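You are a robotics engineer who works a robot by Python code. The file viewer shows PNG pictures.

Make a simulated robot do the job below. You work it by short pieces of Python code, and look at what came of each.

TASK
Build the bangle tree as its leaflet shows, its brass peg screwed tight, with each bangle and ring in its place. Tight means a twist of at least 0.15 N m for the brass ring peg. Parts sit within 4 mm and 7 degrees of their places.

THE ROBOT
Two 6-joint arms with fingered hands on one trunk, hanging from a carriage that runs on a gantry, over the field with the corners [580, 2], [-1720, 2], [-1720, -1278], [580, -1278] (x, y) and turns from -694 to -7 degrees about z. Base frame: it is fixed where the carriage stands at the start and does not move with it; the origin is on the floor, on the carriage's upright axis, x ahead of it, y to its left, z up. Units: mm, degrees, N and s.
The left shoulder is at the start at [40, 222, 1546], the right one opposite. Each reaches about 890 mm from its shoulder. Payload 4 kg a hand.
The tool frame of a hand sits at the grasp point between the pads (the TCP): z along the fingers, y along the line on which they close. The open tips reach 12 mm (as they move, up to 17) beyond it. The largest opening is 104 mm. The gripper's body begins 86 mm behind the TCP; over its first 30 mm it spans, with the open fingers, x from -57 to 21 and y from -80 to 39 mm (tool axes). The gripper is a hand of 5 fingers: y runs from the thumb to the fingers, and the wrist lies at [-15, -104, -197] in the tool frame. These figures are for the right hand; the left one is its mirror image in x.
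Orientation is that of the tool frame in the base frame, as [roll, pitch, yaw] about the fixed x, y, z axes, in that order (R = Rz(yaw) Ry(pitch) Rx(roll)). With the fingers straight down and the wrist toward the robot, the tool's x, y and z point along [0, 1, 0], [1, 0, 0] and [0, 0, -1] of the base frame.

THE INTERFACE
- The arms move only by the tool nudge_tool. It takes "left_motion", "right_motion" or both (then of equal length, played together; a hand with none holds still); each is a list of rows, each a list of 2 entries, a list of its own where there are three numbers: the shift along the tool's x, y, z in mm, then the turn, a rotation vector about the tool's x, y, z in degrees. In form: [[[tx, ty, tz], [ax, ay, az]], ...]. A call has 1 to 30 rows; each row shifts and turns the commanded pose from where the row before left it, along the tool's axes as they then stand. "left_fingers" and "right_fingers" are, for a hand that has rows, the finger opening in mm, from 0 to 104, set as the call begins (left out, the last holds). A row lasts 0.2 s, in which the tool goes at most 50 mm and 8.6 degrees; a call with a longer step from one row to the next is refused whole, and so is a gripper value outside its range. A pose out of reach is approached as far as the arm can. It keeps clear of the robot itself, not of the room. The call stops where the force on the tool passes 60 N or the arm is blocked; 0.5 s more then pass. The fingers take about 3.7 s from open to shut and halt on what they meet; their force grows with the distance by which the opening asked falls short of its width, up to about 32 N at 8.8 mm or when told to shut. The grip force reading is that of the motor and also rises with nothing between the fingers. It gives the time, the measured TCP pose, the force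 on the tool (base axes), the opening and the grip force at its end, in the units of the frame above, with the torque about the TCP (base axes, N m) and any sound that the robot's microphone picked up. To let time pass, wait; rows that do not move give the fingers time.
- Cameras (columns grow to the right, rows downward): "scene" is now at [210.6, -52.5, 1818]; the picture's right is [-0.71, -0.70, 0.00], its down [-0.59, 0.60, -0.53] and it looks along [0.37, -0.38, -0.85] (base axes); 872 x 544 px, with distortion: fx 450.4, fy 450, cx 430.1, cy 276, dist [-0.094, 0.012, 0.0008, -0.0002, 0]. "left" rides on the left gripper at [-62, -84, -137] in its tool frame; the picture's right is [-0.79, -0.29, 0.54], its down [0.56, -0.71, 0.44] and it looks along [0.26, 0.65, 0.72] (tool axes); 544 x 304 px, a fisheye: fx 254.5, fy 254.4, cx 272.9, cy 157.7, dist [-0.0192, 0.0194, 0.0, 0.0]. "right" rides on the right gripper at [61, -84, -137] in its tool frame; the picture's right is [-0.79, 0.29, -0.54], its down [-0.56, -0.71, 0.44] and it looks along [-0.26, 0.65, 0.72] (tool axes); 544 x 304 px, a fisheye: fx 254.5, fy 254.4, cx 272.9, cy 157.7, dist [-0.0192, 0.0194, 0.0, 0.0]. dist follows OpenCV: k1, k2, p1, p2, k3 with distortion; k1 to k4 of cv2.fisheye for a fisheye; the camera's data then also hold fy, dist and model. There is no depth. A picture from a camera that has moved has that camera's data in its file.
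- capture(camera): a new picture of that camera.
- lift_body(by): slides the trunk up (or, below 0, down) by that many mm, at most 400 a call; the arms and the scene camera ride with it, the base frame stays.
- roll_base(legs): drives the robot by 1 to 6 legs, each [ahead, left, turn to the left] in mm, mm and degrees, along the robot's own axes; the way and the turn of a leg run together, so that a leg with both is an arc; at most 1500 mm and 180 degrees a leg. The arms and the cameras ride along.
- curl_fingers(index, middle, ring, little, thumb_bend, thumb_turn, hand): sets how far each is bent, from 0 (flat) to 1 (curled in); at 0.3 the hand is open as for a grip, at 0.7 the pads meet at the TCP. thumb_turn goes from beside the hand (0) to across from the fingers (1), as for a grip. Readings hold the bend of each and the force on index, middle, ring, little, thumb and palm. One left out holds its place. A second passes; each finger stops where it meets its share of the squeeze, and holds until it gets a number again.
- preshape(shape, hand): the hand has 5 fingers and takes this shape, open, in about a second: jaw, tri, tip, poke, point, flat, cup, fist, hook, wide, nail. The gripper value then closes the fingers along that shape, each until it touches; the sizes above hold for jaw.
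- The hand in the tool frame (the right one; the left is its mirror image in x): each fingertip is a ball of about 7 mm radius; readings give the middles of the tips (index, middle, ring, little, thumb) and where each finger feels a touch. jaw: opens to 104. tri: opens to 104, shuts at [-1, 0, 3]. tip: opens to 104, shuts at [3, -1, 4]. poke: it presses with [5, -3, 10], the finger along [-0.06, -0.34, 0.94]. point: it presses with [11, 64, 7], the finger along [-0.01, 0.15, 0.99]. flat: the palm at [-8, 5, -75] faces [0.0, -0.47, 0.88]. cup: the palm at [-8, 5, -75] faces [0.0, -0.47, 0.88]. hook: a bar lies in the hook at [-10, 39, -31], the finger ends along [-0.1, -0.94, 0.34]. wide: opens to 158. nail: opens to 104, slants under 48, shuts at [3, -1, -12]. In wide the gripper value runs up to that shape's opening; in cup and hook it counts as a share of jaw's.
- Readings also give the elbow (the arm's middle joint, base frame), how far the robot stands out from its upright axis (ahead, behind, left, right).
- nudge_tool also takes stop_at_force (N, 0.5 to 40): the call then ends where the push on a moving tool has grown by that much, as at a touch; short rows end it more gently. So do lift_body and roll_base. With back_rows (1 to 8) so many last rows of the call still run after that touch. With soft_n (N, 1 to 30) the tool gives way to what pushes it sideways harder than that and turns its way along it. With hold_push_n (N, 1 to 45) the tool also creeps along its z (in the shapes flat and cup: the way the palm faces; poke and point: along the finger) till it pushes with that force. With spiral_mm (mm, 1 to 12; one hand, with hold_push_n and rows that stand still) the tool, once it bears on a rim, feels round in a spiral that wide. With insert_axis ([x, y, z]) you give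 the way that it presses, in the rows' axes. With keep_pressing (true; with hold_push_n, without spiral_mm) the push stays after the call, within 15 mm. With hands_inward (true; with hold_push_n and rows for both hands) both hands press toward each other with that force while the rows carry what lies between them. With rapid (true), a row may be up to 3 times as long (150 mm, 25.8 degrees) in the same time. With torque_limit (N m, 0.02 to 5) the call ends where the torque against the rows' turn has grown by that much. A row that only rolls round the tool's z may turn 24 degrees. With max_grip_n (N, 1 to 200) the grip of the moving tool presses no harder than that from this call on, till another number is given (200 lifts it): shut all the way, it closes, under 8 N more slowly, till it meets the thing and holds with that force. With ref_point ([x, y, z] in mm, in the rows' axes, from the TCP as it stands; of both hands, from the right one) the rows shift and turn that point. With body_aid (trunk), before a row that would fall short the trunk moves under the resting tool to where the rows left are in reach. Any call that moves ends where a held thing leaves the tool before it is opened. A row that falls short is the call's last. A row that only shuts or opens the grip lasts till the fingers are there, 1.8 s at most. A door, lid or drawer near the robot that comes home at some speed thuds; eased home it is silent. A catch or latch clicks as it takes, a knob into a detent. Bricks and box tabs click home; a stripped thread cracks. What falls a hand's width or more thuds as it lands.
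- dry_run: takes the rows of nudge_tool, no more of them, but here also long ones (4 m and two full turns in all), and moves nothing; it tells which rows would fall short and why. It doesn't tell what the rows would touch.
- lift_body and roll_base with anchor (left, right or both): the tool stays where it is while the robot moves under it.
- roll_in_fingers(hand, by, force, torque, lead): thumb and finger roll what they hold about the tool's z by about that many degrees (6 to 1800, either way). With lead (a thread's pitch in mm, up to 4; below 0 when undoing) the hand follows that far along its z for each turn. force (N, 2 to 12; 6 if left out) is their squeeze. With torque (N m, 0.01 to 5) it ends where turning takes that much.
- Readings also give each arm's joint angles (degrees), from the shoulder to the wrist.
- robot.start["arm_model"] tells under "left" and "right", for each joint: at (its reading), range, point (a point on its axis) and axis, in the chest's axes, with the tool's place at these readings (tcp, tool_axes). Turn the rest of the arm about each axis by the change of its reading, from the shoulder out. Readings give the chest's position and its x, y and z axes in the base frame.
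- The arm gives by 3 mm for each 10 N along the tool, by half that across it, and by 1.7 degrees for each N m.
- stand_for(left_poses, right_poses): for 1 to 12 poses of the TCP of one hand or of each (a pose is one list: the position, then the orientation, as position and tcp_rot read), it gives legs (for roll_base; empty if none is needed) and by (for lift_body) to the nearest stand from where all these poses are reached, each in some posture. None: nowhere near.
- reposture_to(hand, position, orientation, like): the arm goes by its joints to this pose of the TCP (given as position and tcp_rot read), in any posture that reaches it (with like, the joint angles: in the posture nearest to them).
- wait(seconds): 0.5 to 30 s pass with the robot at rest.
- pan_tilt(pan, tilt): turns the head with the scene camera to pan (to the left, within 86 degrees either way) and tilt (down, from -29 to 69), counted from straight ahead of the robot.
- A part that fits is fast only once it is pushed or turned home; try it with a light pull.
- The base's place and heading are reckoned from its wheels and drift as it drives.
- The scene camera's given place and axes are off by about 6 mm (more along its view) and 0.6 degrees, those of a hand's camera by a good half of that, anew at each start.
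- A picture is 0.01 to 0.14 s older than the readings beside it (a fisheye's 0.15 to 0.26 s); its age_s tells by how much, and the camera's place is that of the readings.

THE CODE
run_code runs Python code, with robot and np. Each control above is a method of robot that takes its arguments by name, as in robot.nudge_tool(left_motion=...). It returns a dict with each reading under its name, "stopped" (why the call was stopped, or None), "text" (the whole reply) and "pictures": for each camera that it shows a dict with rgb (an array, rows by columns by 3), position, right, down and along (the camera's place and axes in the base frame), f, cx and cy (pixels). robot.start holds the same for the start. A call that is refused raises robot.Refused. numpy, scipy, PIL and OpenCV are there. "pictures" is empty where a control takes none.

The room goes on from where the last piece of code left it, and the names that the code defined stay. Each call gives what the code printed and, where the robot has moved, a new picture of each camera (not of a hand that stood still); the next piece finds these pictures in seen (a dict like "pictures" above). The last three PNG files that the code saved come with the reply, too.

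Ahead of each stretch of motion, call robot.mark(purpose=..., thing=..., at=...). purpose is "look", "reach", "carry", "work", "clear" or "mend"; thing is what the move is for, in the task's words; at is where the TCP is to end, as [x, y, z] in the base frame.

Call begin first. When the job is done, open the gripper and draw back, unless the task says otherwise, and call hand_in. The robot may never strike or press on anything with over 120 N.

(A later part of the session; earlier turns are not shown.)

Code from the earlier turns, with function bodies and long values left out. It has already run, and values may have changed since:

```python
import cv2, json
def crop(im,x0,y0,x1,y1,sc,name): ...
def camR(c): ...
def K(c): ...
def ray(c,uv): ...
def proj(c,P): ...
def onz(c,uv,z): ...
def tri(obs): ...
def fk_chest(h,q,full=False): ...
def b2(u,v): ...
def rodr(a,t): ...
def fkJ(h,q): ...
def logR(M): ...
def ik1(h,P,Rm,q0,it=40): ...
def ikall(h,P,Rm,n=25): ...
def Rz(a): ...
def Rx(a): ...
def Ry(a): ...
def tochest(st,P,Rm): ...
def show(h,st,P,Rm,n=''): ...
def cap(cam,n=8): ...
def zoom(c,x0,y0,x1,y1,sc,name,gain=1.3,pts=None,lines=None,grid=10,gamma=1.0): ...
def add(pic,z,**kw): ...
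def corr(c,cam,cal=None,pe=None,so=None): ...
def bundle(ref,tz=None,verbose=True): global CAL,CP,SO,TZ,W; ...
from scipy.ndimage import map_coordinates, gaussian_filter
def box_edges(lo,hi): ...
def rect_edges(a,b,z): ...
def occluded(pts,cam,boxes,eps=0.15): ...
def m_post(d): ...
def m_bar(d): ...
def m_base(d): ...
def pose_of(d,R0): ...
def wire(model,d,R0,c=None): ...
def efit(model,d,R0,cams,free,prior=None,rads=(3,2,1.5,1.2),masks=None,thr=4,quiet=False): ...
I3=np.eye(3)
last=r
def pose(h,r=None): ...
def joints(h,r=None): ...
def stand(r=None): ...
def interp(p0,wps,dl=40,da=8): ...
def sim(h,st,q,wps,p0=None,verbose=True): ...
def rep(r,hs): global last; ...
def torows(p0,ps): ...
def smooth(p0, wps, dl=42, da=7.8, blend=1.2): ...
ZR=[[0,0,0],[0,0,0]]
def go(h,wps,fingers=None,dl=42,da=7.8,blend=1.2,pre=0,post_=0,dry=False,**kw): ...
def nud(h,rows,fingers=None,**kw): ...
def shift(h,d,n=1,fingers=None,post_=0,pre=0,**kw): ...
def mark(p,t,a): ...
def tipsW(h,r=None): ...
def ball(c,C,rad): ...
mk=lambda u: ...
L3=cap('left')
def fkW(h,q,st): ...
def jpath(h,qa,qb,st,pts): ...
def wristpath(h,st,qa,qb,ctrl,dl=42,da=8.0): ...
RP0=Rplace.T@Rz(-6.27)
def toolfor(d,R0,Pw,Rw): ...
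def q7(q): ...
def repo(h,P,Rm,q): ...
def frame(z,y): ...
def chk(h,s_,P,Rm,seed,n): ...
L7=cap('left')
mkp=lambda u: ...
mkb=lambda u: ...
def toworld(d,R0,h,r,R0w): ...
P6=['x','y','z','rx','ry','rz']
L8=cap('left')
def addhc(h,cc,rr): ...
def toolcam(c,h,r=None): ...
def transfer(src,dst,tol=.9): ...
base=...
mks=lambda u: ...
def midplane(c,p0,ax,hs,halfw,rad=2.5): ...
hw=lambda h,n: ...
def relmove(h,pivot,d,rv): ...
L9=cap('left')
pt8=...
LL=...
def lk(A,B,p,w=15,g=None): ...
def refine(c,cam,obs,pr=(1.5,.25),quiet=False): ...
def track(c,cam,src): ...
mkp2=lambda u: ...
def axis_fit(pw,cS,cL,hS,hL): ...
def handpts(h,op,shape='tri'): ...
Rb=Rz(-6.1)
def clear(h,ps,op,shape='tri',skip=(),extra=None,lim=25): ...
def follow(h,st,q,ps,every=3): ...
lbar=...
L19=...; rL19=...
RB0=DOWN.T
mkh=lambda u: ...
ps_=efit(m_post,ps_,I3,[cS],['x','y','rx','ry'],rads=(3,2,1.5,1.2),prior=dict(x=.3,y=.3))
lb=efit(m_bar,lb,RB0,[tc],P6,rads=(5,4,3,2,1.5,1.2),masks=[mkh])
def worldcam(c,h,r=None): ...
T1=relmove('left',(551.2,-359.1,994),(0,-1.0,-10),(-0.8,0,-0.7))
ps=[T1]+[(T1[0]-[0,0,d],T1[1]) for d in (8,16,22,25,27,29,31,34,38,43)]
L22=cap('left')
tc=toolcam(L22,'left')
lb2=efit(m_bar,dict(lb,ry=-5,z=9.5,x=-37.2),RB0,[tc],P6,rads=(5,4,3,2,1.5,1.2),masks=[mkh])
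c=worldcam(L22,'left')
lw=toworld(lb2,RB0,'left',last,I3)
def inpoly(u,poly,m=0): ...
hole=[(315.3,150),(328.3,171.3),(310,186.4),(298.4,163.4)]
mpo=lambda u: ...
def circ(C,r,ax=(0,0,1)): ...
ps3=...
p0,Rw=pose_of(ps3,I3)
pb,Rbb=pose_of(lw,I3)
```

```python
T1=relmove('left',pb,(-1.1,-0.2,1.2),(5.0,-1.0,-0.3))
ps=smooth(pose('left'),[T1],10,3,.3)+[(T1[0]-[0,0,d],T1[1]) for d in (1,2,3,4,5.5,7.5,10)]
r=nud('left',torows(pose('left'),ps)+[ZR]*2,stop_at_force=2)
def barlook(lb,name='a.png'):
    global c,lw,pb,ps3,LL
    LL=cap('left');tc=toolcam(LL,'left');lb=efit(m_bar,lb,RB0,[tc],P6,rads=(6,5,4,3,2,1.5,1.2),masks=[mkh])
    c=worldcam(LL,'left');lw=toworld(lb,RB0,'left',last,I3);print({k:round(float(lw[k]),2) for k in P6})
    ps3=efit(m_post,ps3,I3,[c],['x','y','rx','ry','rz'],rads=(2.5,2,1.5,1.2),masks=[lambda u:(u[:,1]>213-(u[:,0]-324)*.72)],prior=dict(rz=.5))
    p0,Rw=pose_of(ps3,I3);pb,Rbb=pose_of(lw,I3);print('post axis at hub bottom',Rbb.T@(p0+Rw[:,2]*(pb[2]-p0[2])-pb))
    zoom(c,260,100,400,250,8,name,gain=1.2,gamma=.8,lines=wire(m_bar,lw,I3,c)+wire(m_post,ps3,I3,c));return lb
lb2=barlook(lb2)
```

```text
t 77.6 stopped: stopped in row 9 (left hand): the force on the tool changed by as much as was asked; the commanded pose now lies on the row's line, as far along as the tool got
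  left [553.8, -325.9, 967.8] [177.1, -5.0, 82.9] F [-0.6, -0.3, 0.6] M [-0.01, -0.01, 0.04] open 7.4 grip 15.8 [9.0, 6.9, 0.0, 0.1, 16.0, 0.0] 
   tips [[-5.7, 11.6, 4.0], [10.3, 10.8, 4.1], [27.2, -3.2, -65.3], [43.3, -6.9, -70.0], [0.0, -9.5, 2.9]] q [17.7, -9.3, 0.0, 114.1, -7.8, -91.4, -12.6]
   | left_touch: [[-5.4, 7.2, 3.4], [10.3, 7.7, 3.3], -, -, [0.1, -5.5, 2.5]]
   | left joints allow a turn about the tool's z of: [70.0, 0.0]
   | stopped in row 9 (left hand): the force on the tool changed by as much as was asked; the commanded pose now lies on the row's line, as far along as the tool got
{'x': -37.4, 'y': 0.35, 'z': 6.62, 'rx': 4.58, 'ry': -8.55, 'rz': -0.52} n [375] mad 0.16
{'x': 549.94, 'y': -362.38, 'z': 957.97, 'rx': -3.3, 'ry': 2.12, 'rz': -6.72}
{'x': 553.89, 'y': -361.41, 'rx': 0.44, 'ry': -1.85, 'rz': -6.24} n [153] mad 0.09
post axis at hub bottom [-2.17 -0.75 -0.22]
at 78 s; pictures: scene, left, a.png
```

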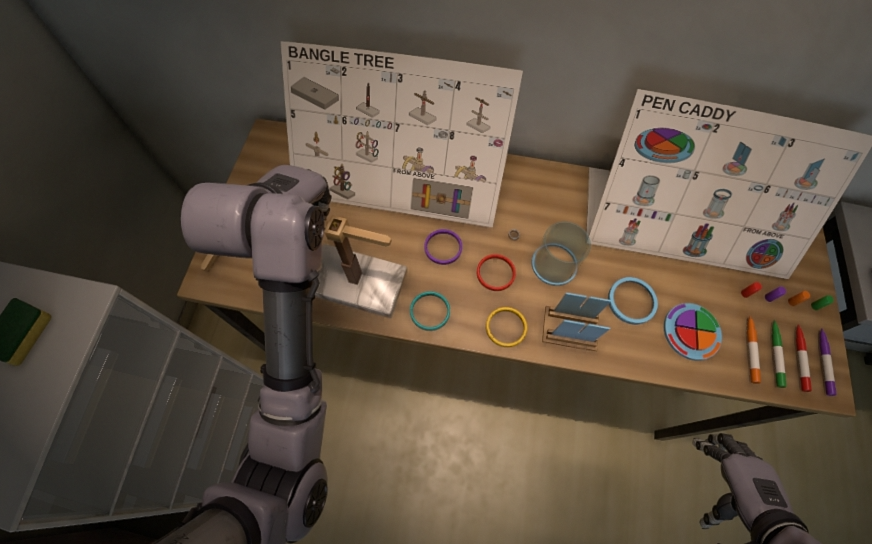

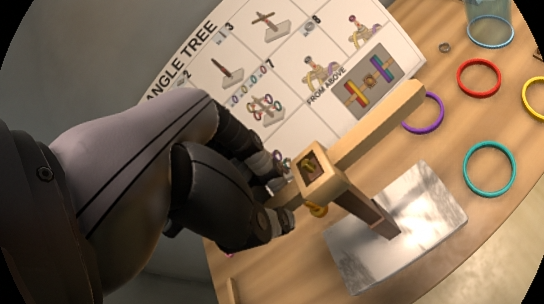

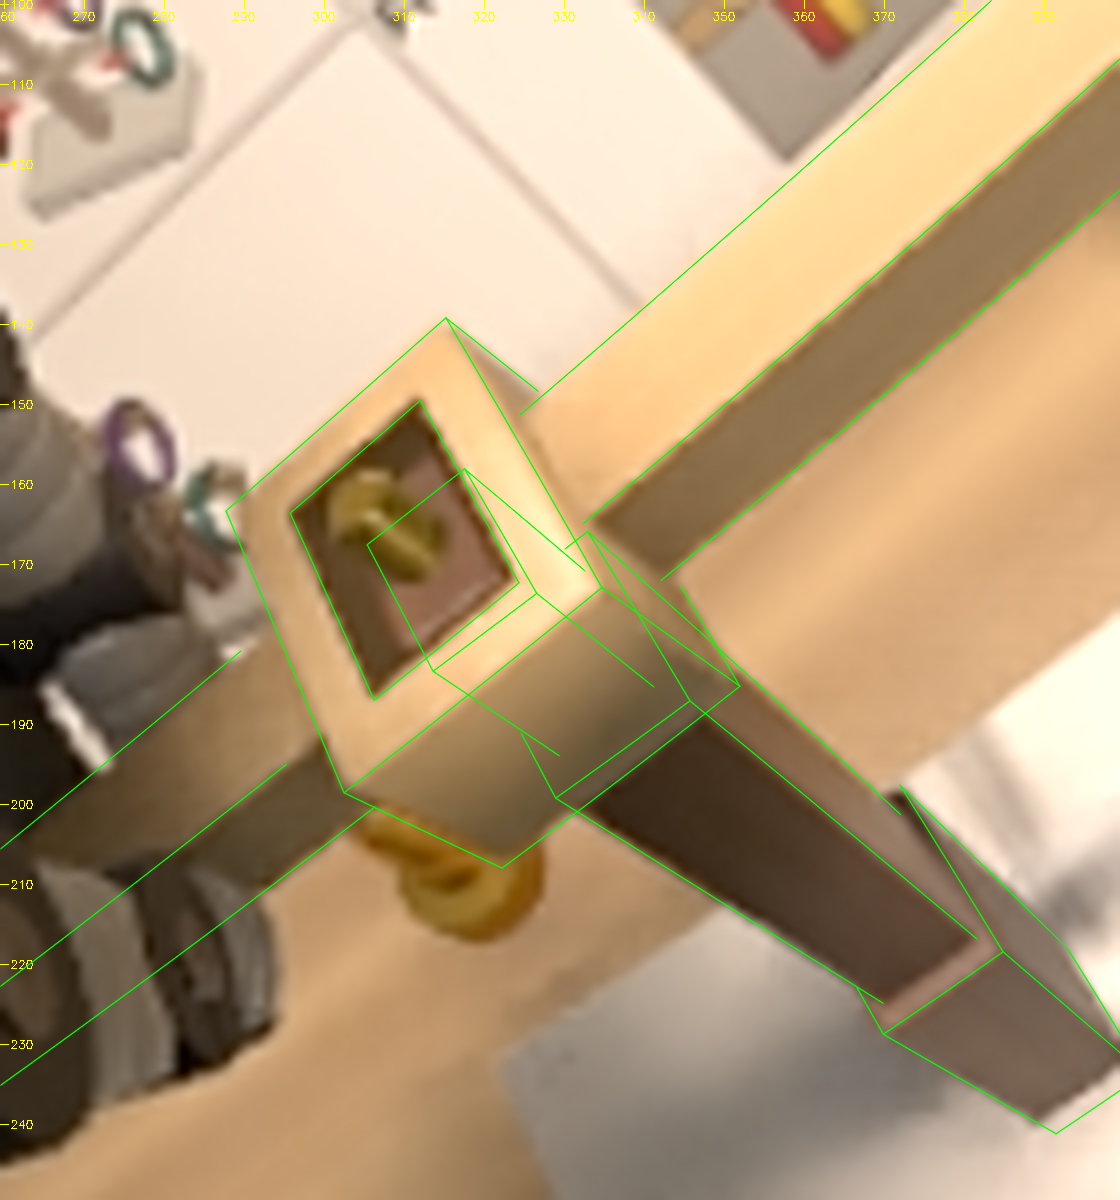

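```python
L23=LL;rL23=last;lw23=dict(lw)
mark('mend','long crossbar',pose('left')[0]+[0,0,5])
T1=relmove('left',pb,(0.3,0.9,2.2),(3.3,-1.6,0.4))
r=nud('left',torows(pose('left'),smooth(pose('left'),[T1],10,3,.3))+[ZR]*2)
def barlook(lb,name='a.png'):
    global c,lw,pb,ps3,LL
    LL=cap('left',16);tc=toolcam(LL,'left');lb=efit(m_bar,lb,RB0,[tc],P6,rads=(6,5,4,3,2,1.5,1.2),masks=[mkh])
    c=worldcam(LL,'left');lw=toworld(lb,RB0,'left',last,I3);print({k:round(float(lw[k]),2) for k in P6})
    pb,Rbb=pose_of(lw,I3);hole=proj(c,np.array([e[0] for e in rect_edges(lw['ha']/2,lw['hb']/2,lw['h'])])@Rbb.T+pb)
    hull=cv2.convexHull(np.float32(proj(c,np.concatenate([e for e in m_bar(lw)[0][:12]])@Rbb.T+pb)))[:,0]
    ps3=efit(m_post,dict(ps3,x=551.3,y=-360.7,rx=0,ry=0),I3,[c],['x','y','rx','ry','rz','a3','b3'],rads=(3,2.5,2,1.5,1.2),masks=[lambda u:~inpoly(u,hull,-2)|inpoly(u,hole,1.5)],prior=dict(rz=1,a3=.3,b3=.05))
    p0,Rw=pose_of(ps3,I3);print('post axis at hub bottom',Rbb.T@(p0+Rw[:,2]*(pb[2]-p0[2])-pb))
    zoom(c,280,130,400,250,10,name,gain=1.2,gamma=.8,lines=wire(m_bar,lw,I3,c)+wire(m_post,ps3,I3,c)+wire(m_base,base,I3));zoom(c,288,140,338,195,20,'b.png',gain=1.4,gamma=.7,grid=5);return lb
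lb2=barlook(lb2)
```

```text
t 78.7 stopped: None
  left [553.0, -325.3, 970.4] [176.1, -7.7, 83.1] F [0.2, 1.1, 0.8] M [-0.02, 0.03, 0.02] open 5.5 grip 16.2 [8.5, 6.5, 0.0, 0.0, 14.9, 0.0] 
   tips [[-5.7, 11.6, 4.0], [10.3, 10.8, 4.1], [27.2, -3.2, -65.3], [43.3, -6.9, -70.0], [0.0, -9.5, 2.9]] q [17.3, -11.2, 0.0, 114.4, -11.3, -89.6, -15.1]
   | left_mean force: [0.01, 0.22, 0.83]
   | left_touch: [[-5.5, 7.3, 3.8], [10.4, 6.7, 3.8], -, -, [-0.9, -4.9, 2.8]]
   | right_mean force: [0.16, 0.21, 0.37]
   | left joints allow a turn about the tool's z of: [70.0, 0.0]
{'x': -37.31, 'y': 0.65, 'z': 7.82, 'rx': 1.74, 'ry': -7.51, 'rz': -0.62} n [392] mad 0.08
{'x': 549.86, 'y': -361.11, 'z': 957.72, 'rx': -0.07, 'ry': -2.14, 'rz': -6.68}
{'x': 556.8, 'y': -360.61, 'rx': 0.06, 'ry': -1.94, 'rz': -6.17, 'a3': 13.65, 'b3': 9.57} n [211] mad 0.15
post axis at hub bottom [ 0.42  0.37 -0.13]
at 79 s; pictures: scene, left, a.png, b.png
```

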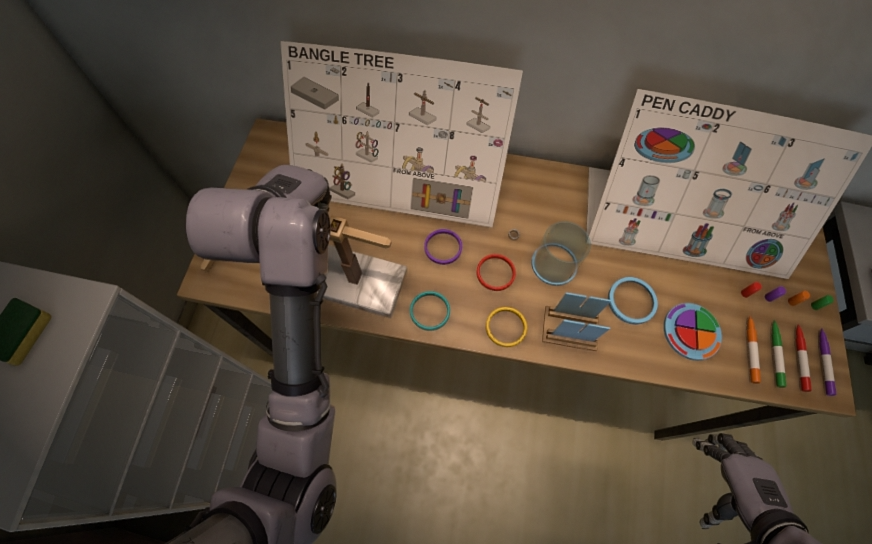

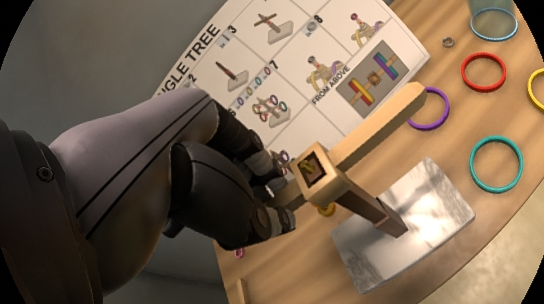

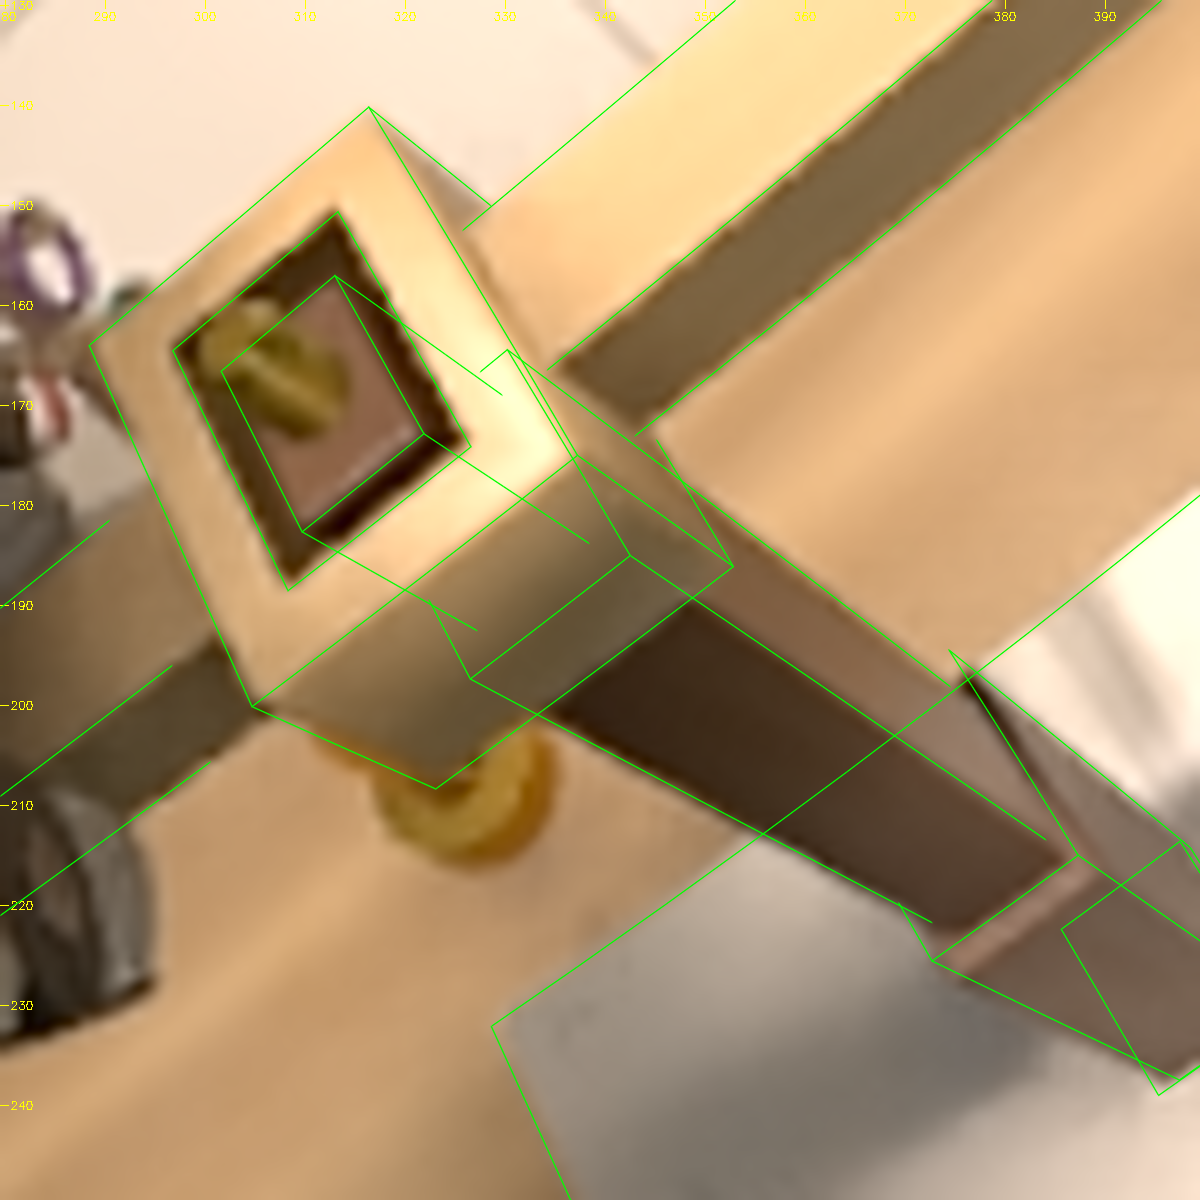

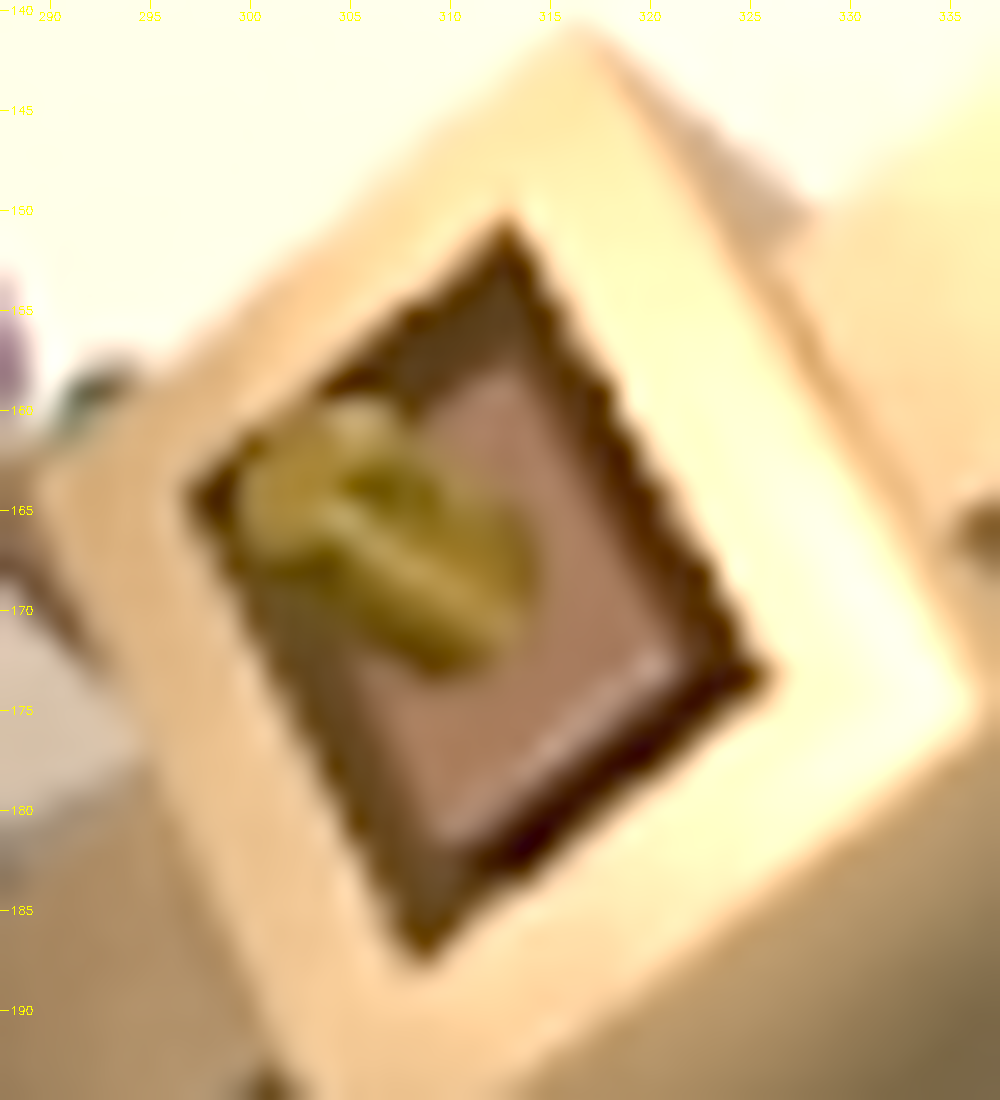

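```python
L24=LL;rL24=last
mark('carry','long crossbar',(553,-325,879))
T1=relmove('left',pb,(0,0.2,-1),(0,1.0,0.3))
ps=[T1]+[(T1[0]-[0,0,d],T1[1]) for d in (1,2,3,4,5.5,7.5,10)]
r=nud('left',torows(pose('left'),ps)+[ZR]*2,stop_at_force=2)
lb2=barlook(lb2)
```

```text
t 80.6 stopped: stopped in row 7 (left hand): the force on the tool changed by as much as was asked; the commanded pose now lies on the row's line, as far along as the tool got
  left [552.5, -324.6, 967.2] [177.1, -7.5, 83.4] F [0.2, -0.1, 2.4] M [-0.06, 0.02, 0.02] open 6.9 grip 16.1 [9.5, 6.4, 0.0, 0.1, 15.6, 0.0] 
   tips [[-5.7, 11.6, 4.0], [10.3, 10.8, 4.1], [27.2, -3.2, -65.3], [43.3, -6.9, -70.0], [-0.8, -10.2, 2.6]] q [17.5, -11.0, 0.0, 113.6, -11.4, -90.1, -14.3]
   | left_touch: [[-7.3, 6.8, 2.7], [9.9, 6.5, 3.9], -, -, [0.3, -5.4, 2.6]]
   | left joints allow a turn about the tool's z of: [70.0, 0.0]
   | stopped in row 7 (left hand): the force on the tool changed by as much as was asked; the commanded pose now lies on the row's line, as far along as the tool got
{'x': -32.25, 'y': 5.7, 'z': 15.15, 'rx': 8.44, 'ry': -1.75, 'rz': -1.28} n [176] mad 0.35
{'x': 555.47, 'y': -355.18, 'z': 948.27, 'rx': 6.33, 'ry': 4.86, 'rz': -5.0}
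{'x': 550.41, 'y': -360.56, 'rx': 0.38, 'ry': -0.36, 'rz': -5.73, 'a3': 14.38, 'b3': 9.57} n [202] mad 0.11
post axis at hub bottom [-5.62 -7.09  0.19]
at 81 s; pictures: scene, left, a.png, b.png
```

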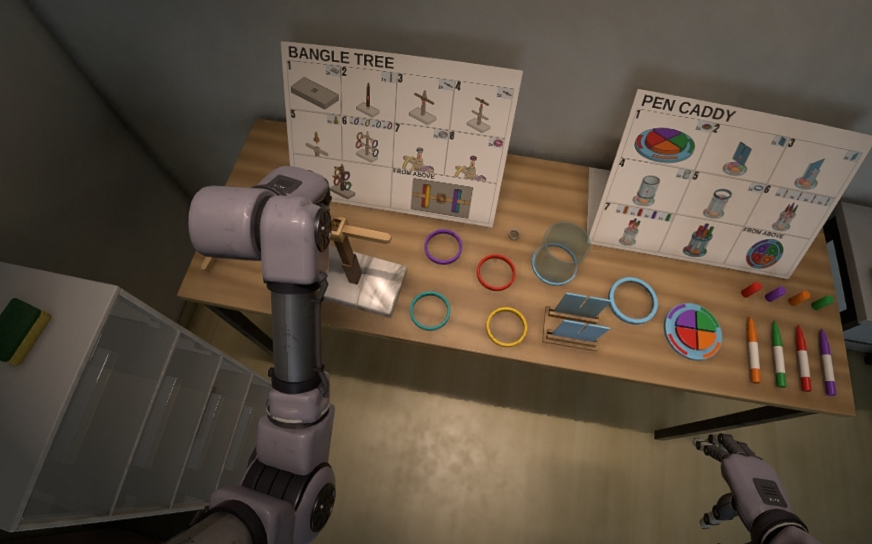

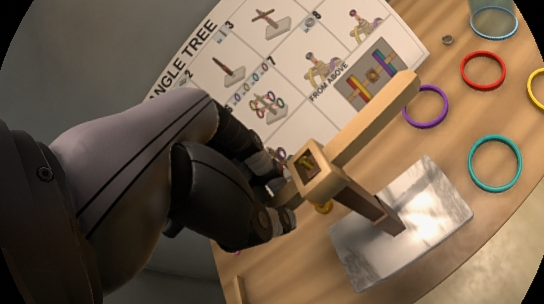

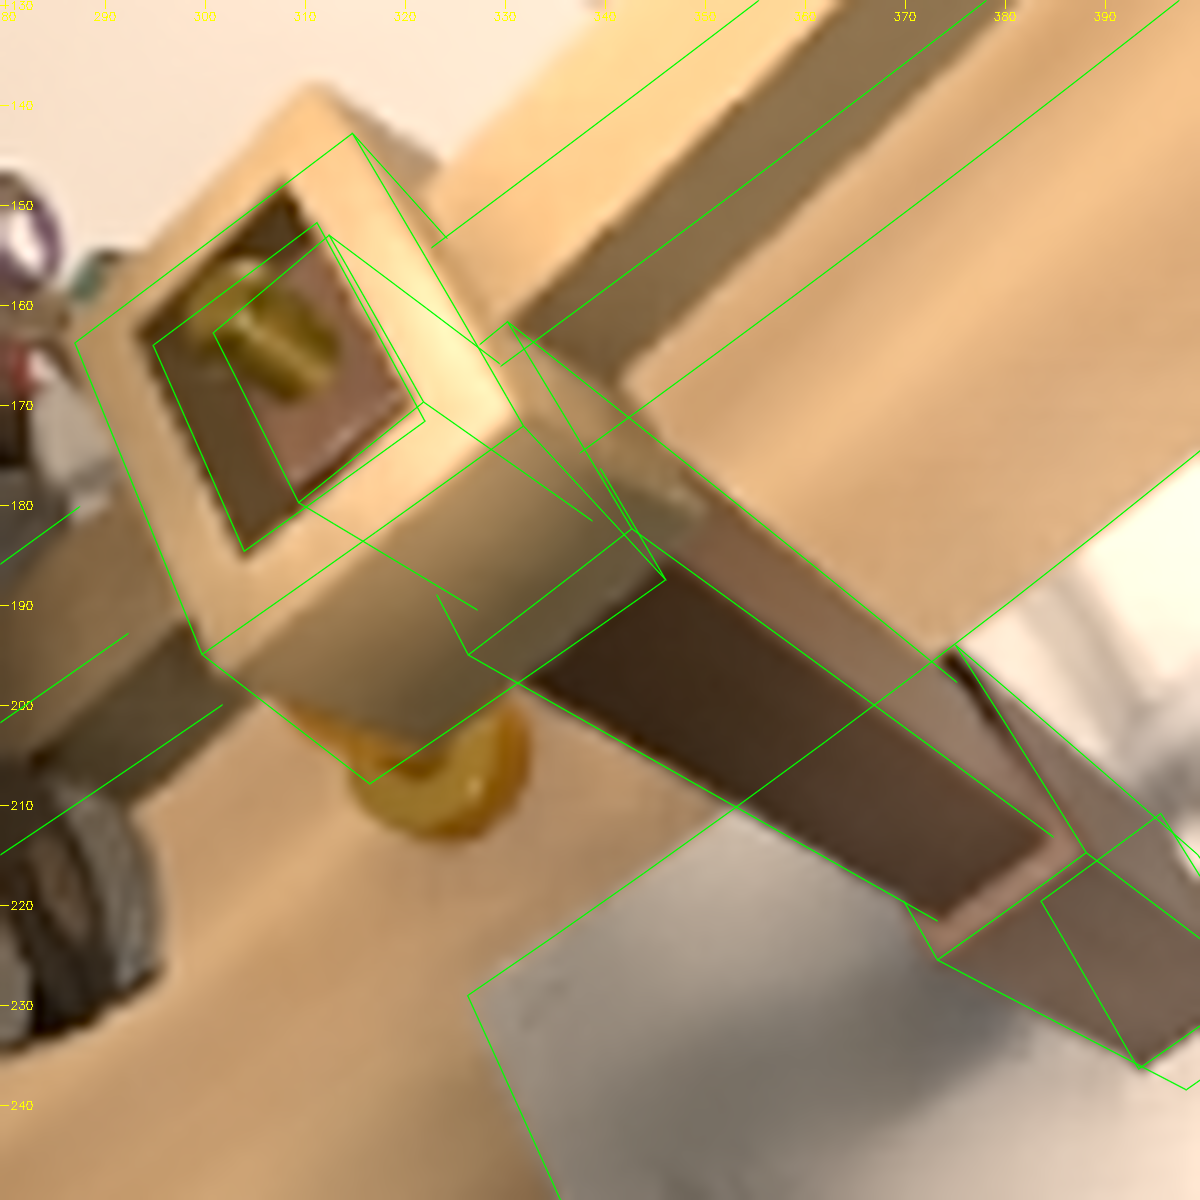

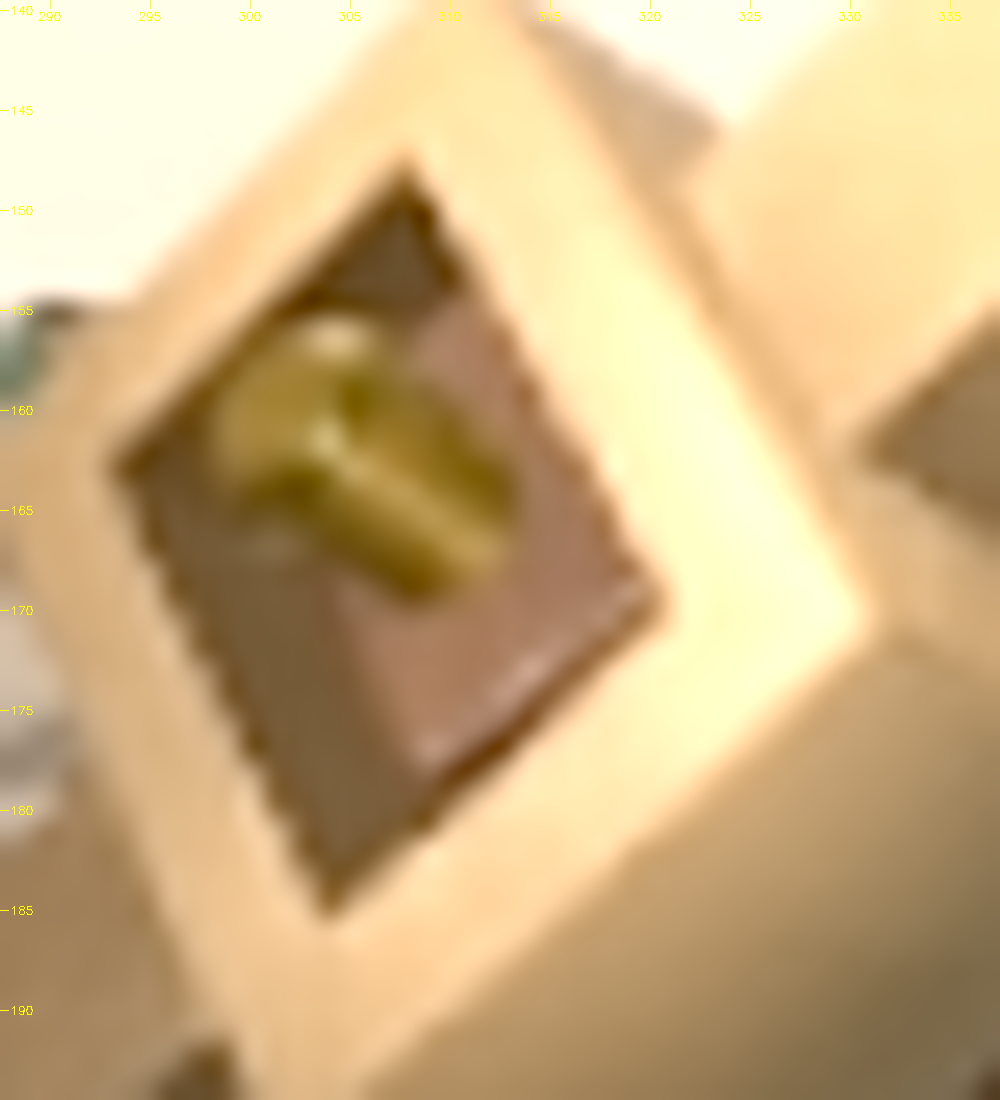

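```python
L25=LL;rL25=last
dm=dict(a1=25.4,b1=17.4,a2=19.2,b2=13.4,a3=13.2,b3=9.4,h1=99.5,h2=190,h3=211.5)
for nm,LLx,init in [('L8',L8,pt8),('L9',L9,pt8),('L7',L7,pt8),('L3',L3,dict(pt8,x=-77.2,y=-3,z=3,rx=1.5,ry=0,rz=.5))]:
    d=efit(m_post,dict(init,**dm),RP0,[toolcam(LLx,'left')],P6,rads=(4,3,2,1.5),masks=[lambda u:mkp(u)&((u[:,0]<345)|(nm!='L9'))],quiet=True)
    d=efit(m_post,d,RP0,[toolcam(LLx,'left')],['h2','h3','a2','b2','a3','b3','y','z'],rads=(2,1.5,1.2),masks=[lambda u:(u[:,1]>250)&(u[:,0]<200)],prior=dict(y=.3,z=.3));print(nm,d['h3']-d['h2'])
for nm,cams in [('lbar',[CP['L4'],worldcam(L19,'left',rL19),CP['L1']]),]:
    for cc in cams:
        d=efit(m_bar,lbar,I3,[cc],['x','y','z','rz'],rads=(3,2,1.5),prior=dict(x=1,y=1,z=1),quiet=True)
        d=efit(m_bar,d,I3,[cc],['x','y','z','h','z0','z1','ha','hb'],rads=(1.5,1.2),prior=dict(x=.3,y=.3,z=1))
tc=toolcam(L25,'left');lb3=efit(m_bar,dict(lb,x=-37.5,y=.5,z=3.5,rx=4,ry=-13.5,rz=-1),RB0,[tc],P6,rads=(6,5,4,3,2,1.5,1.2),masks=[mkh])
lw=toworld(lb3,RB0,'left',last,I3);print({k:round(float(lw[k]),2) for k in P6})
zoom(tc,270,60,440,230,7,'a.png',gain=1.2,gamma=.8,lines=wire(m_bar,lb3,RB0,tc))
zoom(CP['L4'],435,150,544,240,12,'b.png',gain=1.2,gamma=.8,lines=wire(m_bar,lbar,I3,CP['L4']))
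```

```text
{'h2': 189.6, 'h3': 212.05, 'a2': 18.4, 'b2': 13.84, 'a3': 12.46, 'b3': 9.86, 'y': 3.65, 'z': 5.34} n [100] mad 0.07
L8 22.445459090710727
{'h2': 189.95, 'h3': 211.96, 'a2': 18.57, 'b2': 13.67, 'a3': 12.69, 'b3': 9.63, 'y': 3.86, 'z': 5.62} n [105] mad 0.07
L9 22.00598833232374
{'h2': 189.53, 'h3': 211.96, 'a2': 18.54, 'b2': 13.98, 'a3': 12.65, 'b3': 9.96, 'y': 3.91, 'z': 3.75} n [101] mad 0.06
L7 22.43217266687094
{'h2': 190.36, 'h3': 211.56, 'a2': 19.21, 'b2': 13.1, 'a3': 13.24, 'b3': 9.09, 'y': -0.84, 'z': 2.55} n [87] mad 0.08
L3 21.20425267465859
{'x': 577.48, 'y': -155.96, 'z': 761.58, 'h': 21.18, 'z0': 4.8, 'z1': 16.56, 'ha': 20.48, 'hb': 13.31} n [318] mad 0.17
{'x': 577.4, 'y': -156.78, 'z': 762.06, 'h': 21.67, 'z0': 5.02, 'z1': 17.09, 'ha': 20.18, 'hb': 14.3} n [420] mad 0.09
{'x': 578.48, 'y': -155.97, 'z': 761.08, 'h': 21.0, 'z0': 5.28, 'z1': 18.16, 'ha': 20.05, 'hb': 14.17} n [297] mad 0.07
{'x': -37.9, 'y': 1.2, 'z': 4.23, 'rx': 3.59, 'ry': -12.03, 'rz': -2.02} n [386] mad 0.09
{'x': 549.65, 'y': -361.54, 'z': 958.12, 'rx': -4.41, 'ry': 1.24, 'rz': -4.83}
at 81 s; pictures: a.png, b.png
```

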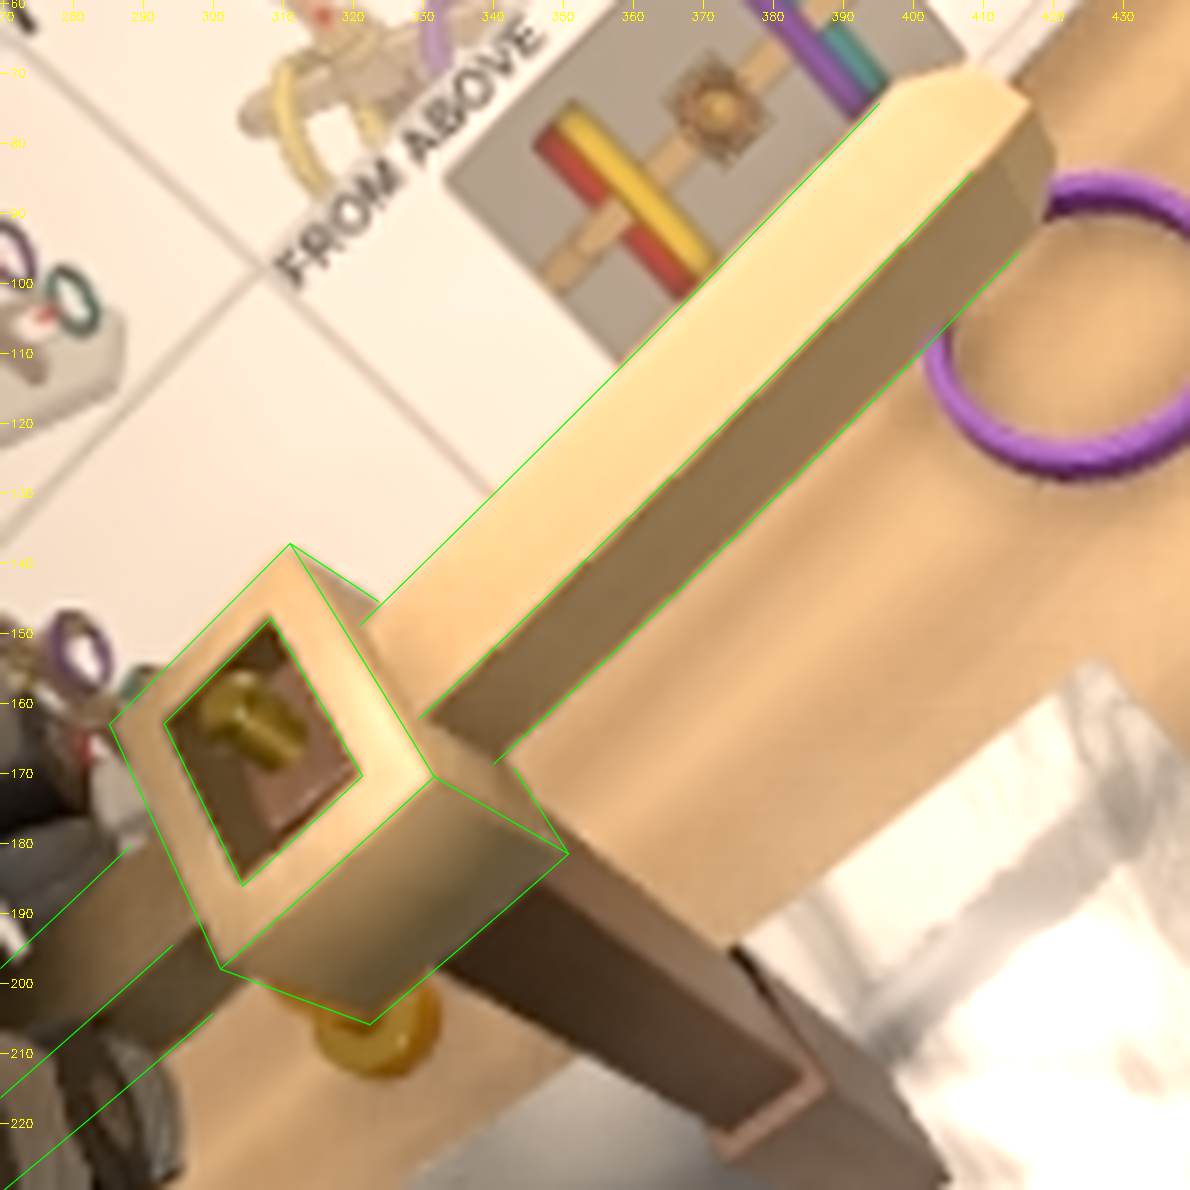

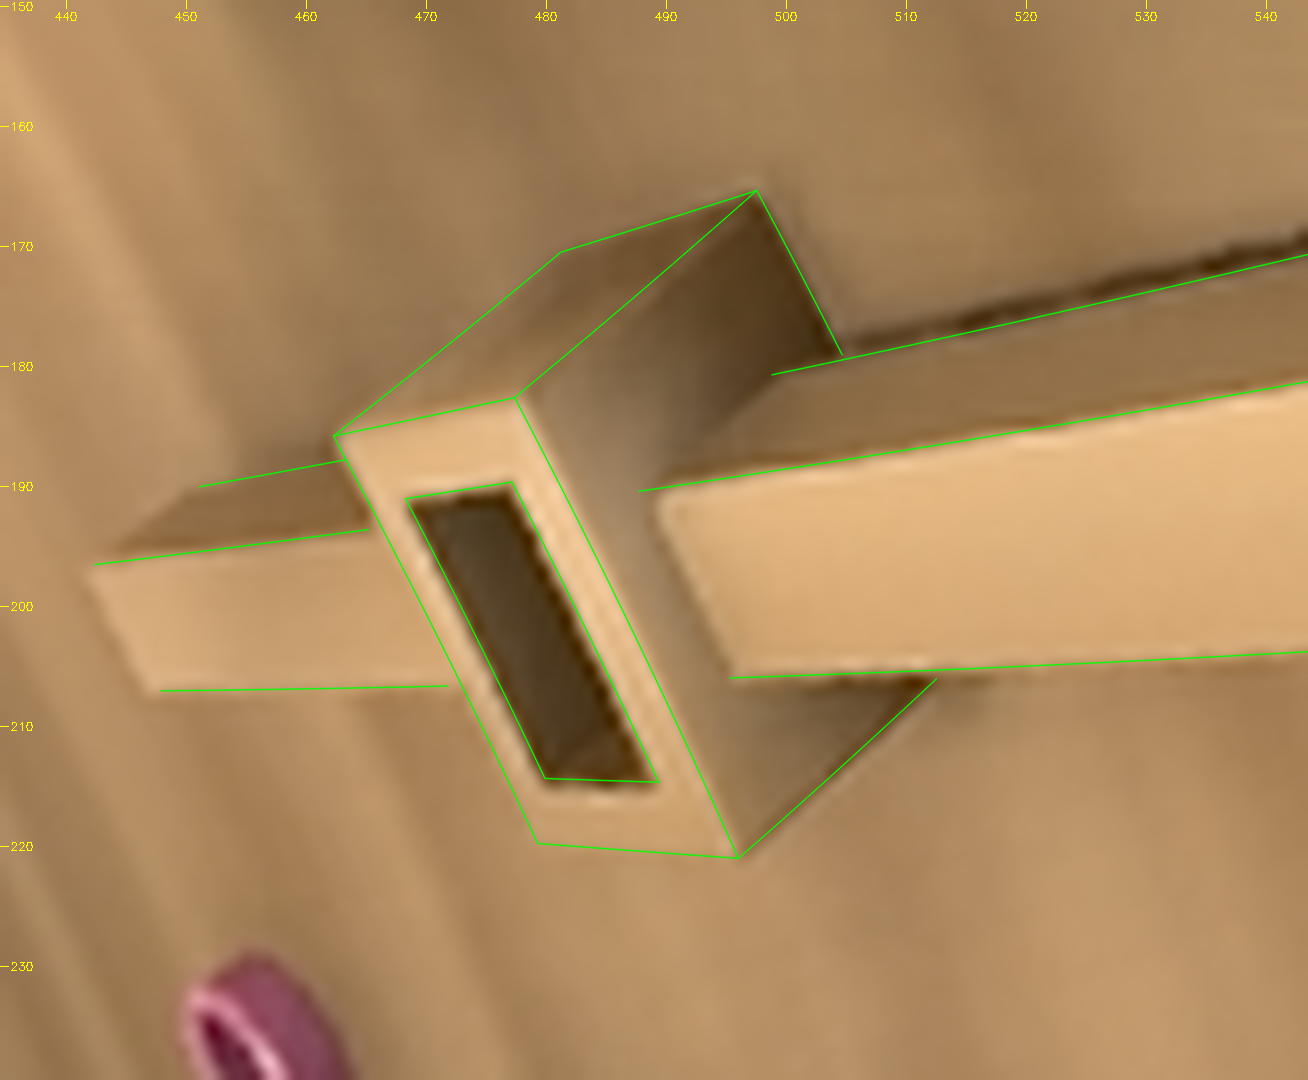

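```python
mark('work','long crossbar',pose('left')[0]+Rb@[-6,-4.5,-.5])
r=shift('left',Rb@[-6,-4.5,-.3],6,post_=2)
def barlook(lb,name='a.png',mask=None):
    global c,lw,pb,LL
    LL=cap('left',12);tc=toolcam(LL,'left');best=None
    for dr in (-4,0,4):
        d=efit(m_bar,dict(lb,ry=lb['ry']+dr,z=lb['z']+abs(lb['x'])*np.radians(dr)),RB0,[tc],P6,rads=(6,5,4,3,2,1.5,1.2),masks=[mask or mkh],quiet=True)
        u=np.concatenate([proj(tc,w) for w in wire(m_bar,d,RB0,tc)]);u=u[u[:,0]>300];g=cv2.GaussianBlur(LL['rgbf'].mean(2),(0,0),.7);gm=np.hypot(*np.gradient(g))
        sc=np.minimum(map_coordinates(gm,[u[:,1],u[:,0]],order=1),10).mean()
        if best is None or sc>best[0]:best=(sc,d)
    lb=best[1];print({k:round(float(lb[k]),2) for k in P6})
    c=worldcam(LL,'left');lw=toworld(lb,RB0,'left',last,I3);print({k:round(float(lw[k]),2) for k in P6});pb=pose_of(lw,I3)[0]
    zoom(c,240,80,440,260,6,name,gain=1.2,gamma=.8,lines=wire(m_bar,lw,I3,c)+wire(m_base,base,I3));zoom(c,280,135,340,195,15,'b.png',gain=1.4,gamma=.7,grid=5);return lb
lb3=barlook(lb3)
```

```text
t 82.2 stopped: None
  left [552.5, -323.0, 967.1] [177.1, -7.5, 83.4] F [-0.3, 0.3, 2.0] M [-0.04, 0.03, 0.0] open 6.9 grip 15.4 [8.8, 7.2, 0.1, 0.0, 16.0, 0.0] 
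   tips [[-5.7, 11.6, 4.0], [10.3, 10.8, 4.1], [27.2, -3.2, -65.3], [43.3, -6.9, -70.0], [0.0, -10.0, 3.9]] q [17.4, -11.1, 0.0, 113.7, -11.4, -90.1, -14.4]
   | left_mean force: [0.02, 0.42, 2.1]
   | left_touch: [[-7.3, 7.4, 2.8], [10.0, 6.1, 3.9], -, -, [-0.4, -4.4, 2.6]]
   | right_mean force: [0.38, 0.37, -0.16]
   | left joints allow a turn about the tool's z of: [70.0, 0.0]
{'x': -37.67, 'y': 0.61, 'z': 3.81, 'rx': 3.57, 'ry': -12.44, 'rz': -1.37}
{'x': 549.06, 'y': -359.7, 'z': 958.44, 'rx': -4.82, 'ry': 1.28, 'rz': -5.5}
at 82 s; pictures: scene, a.png, b.png
```

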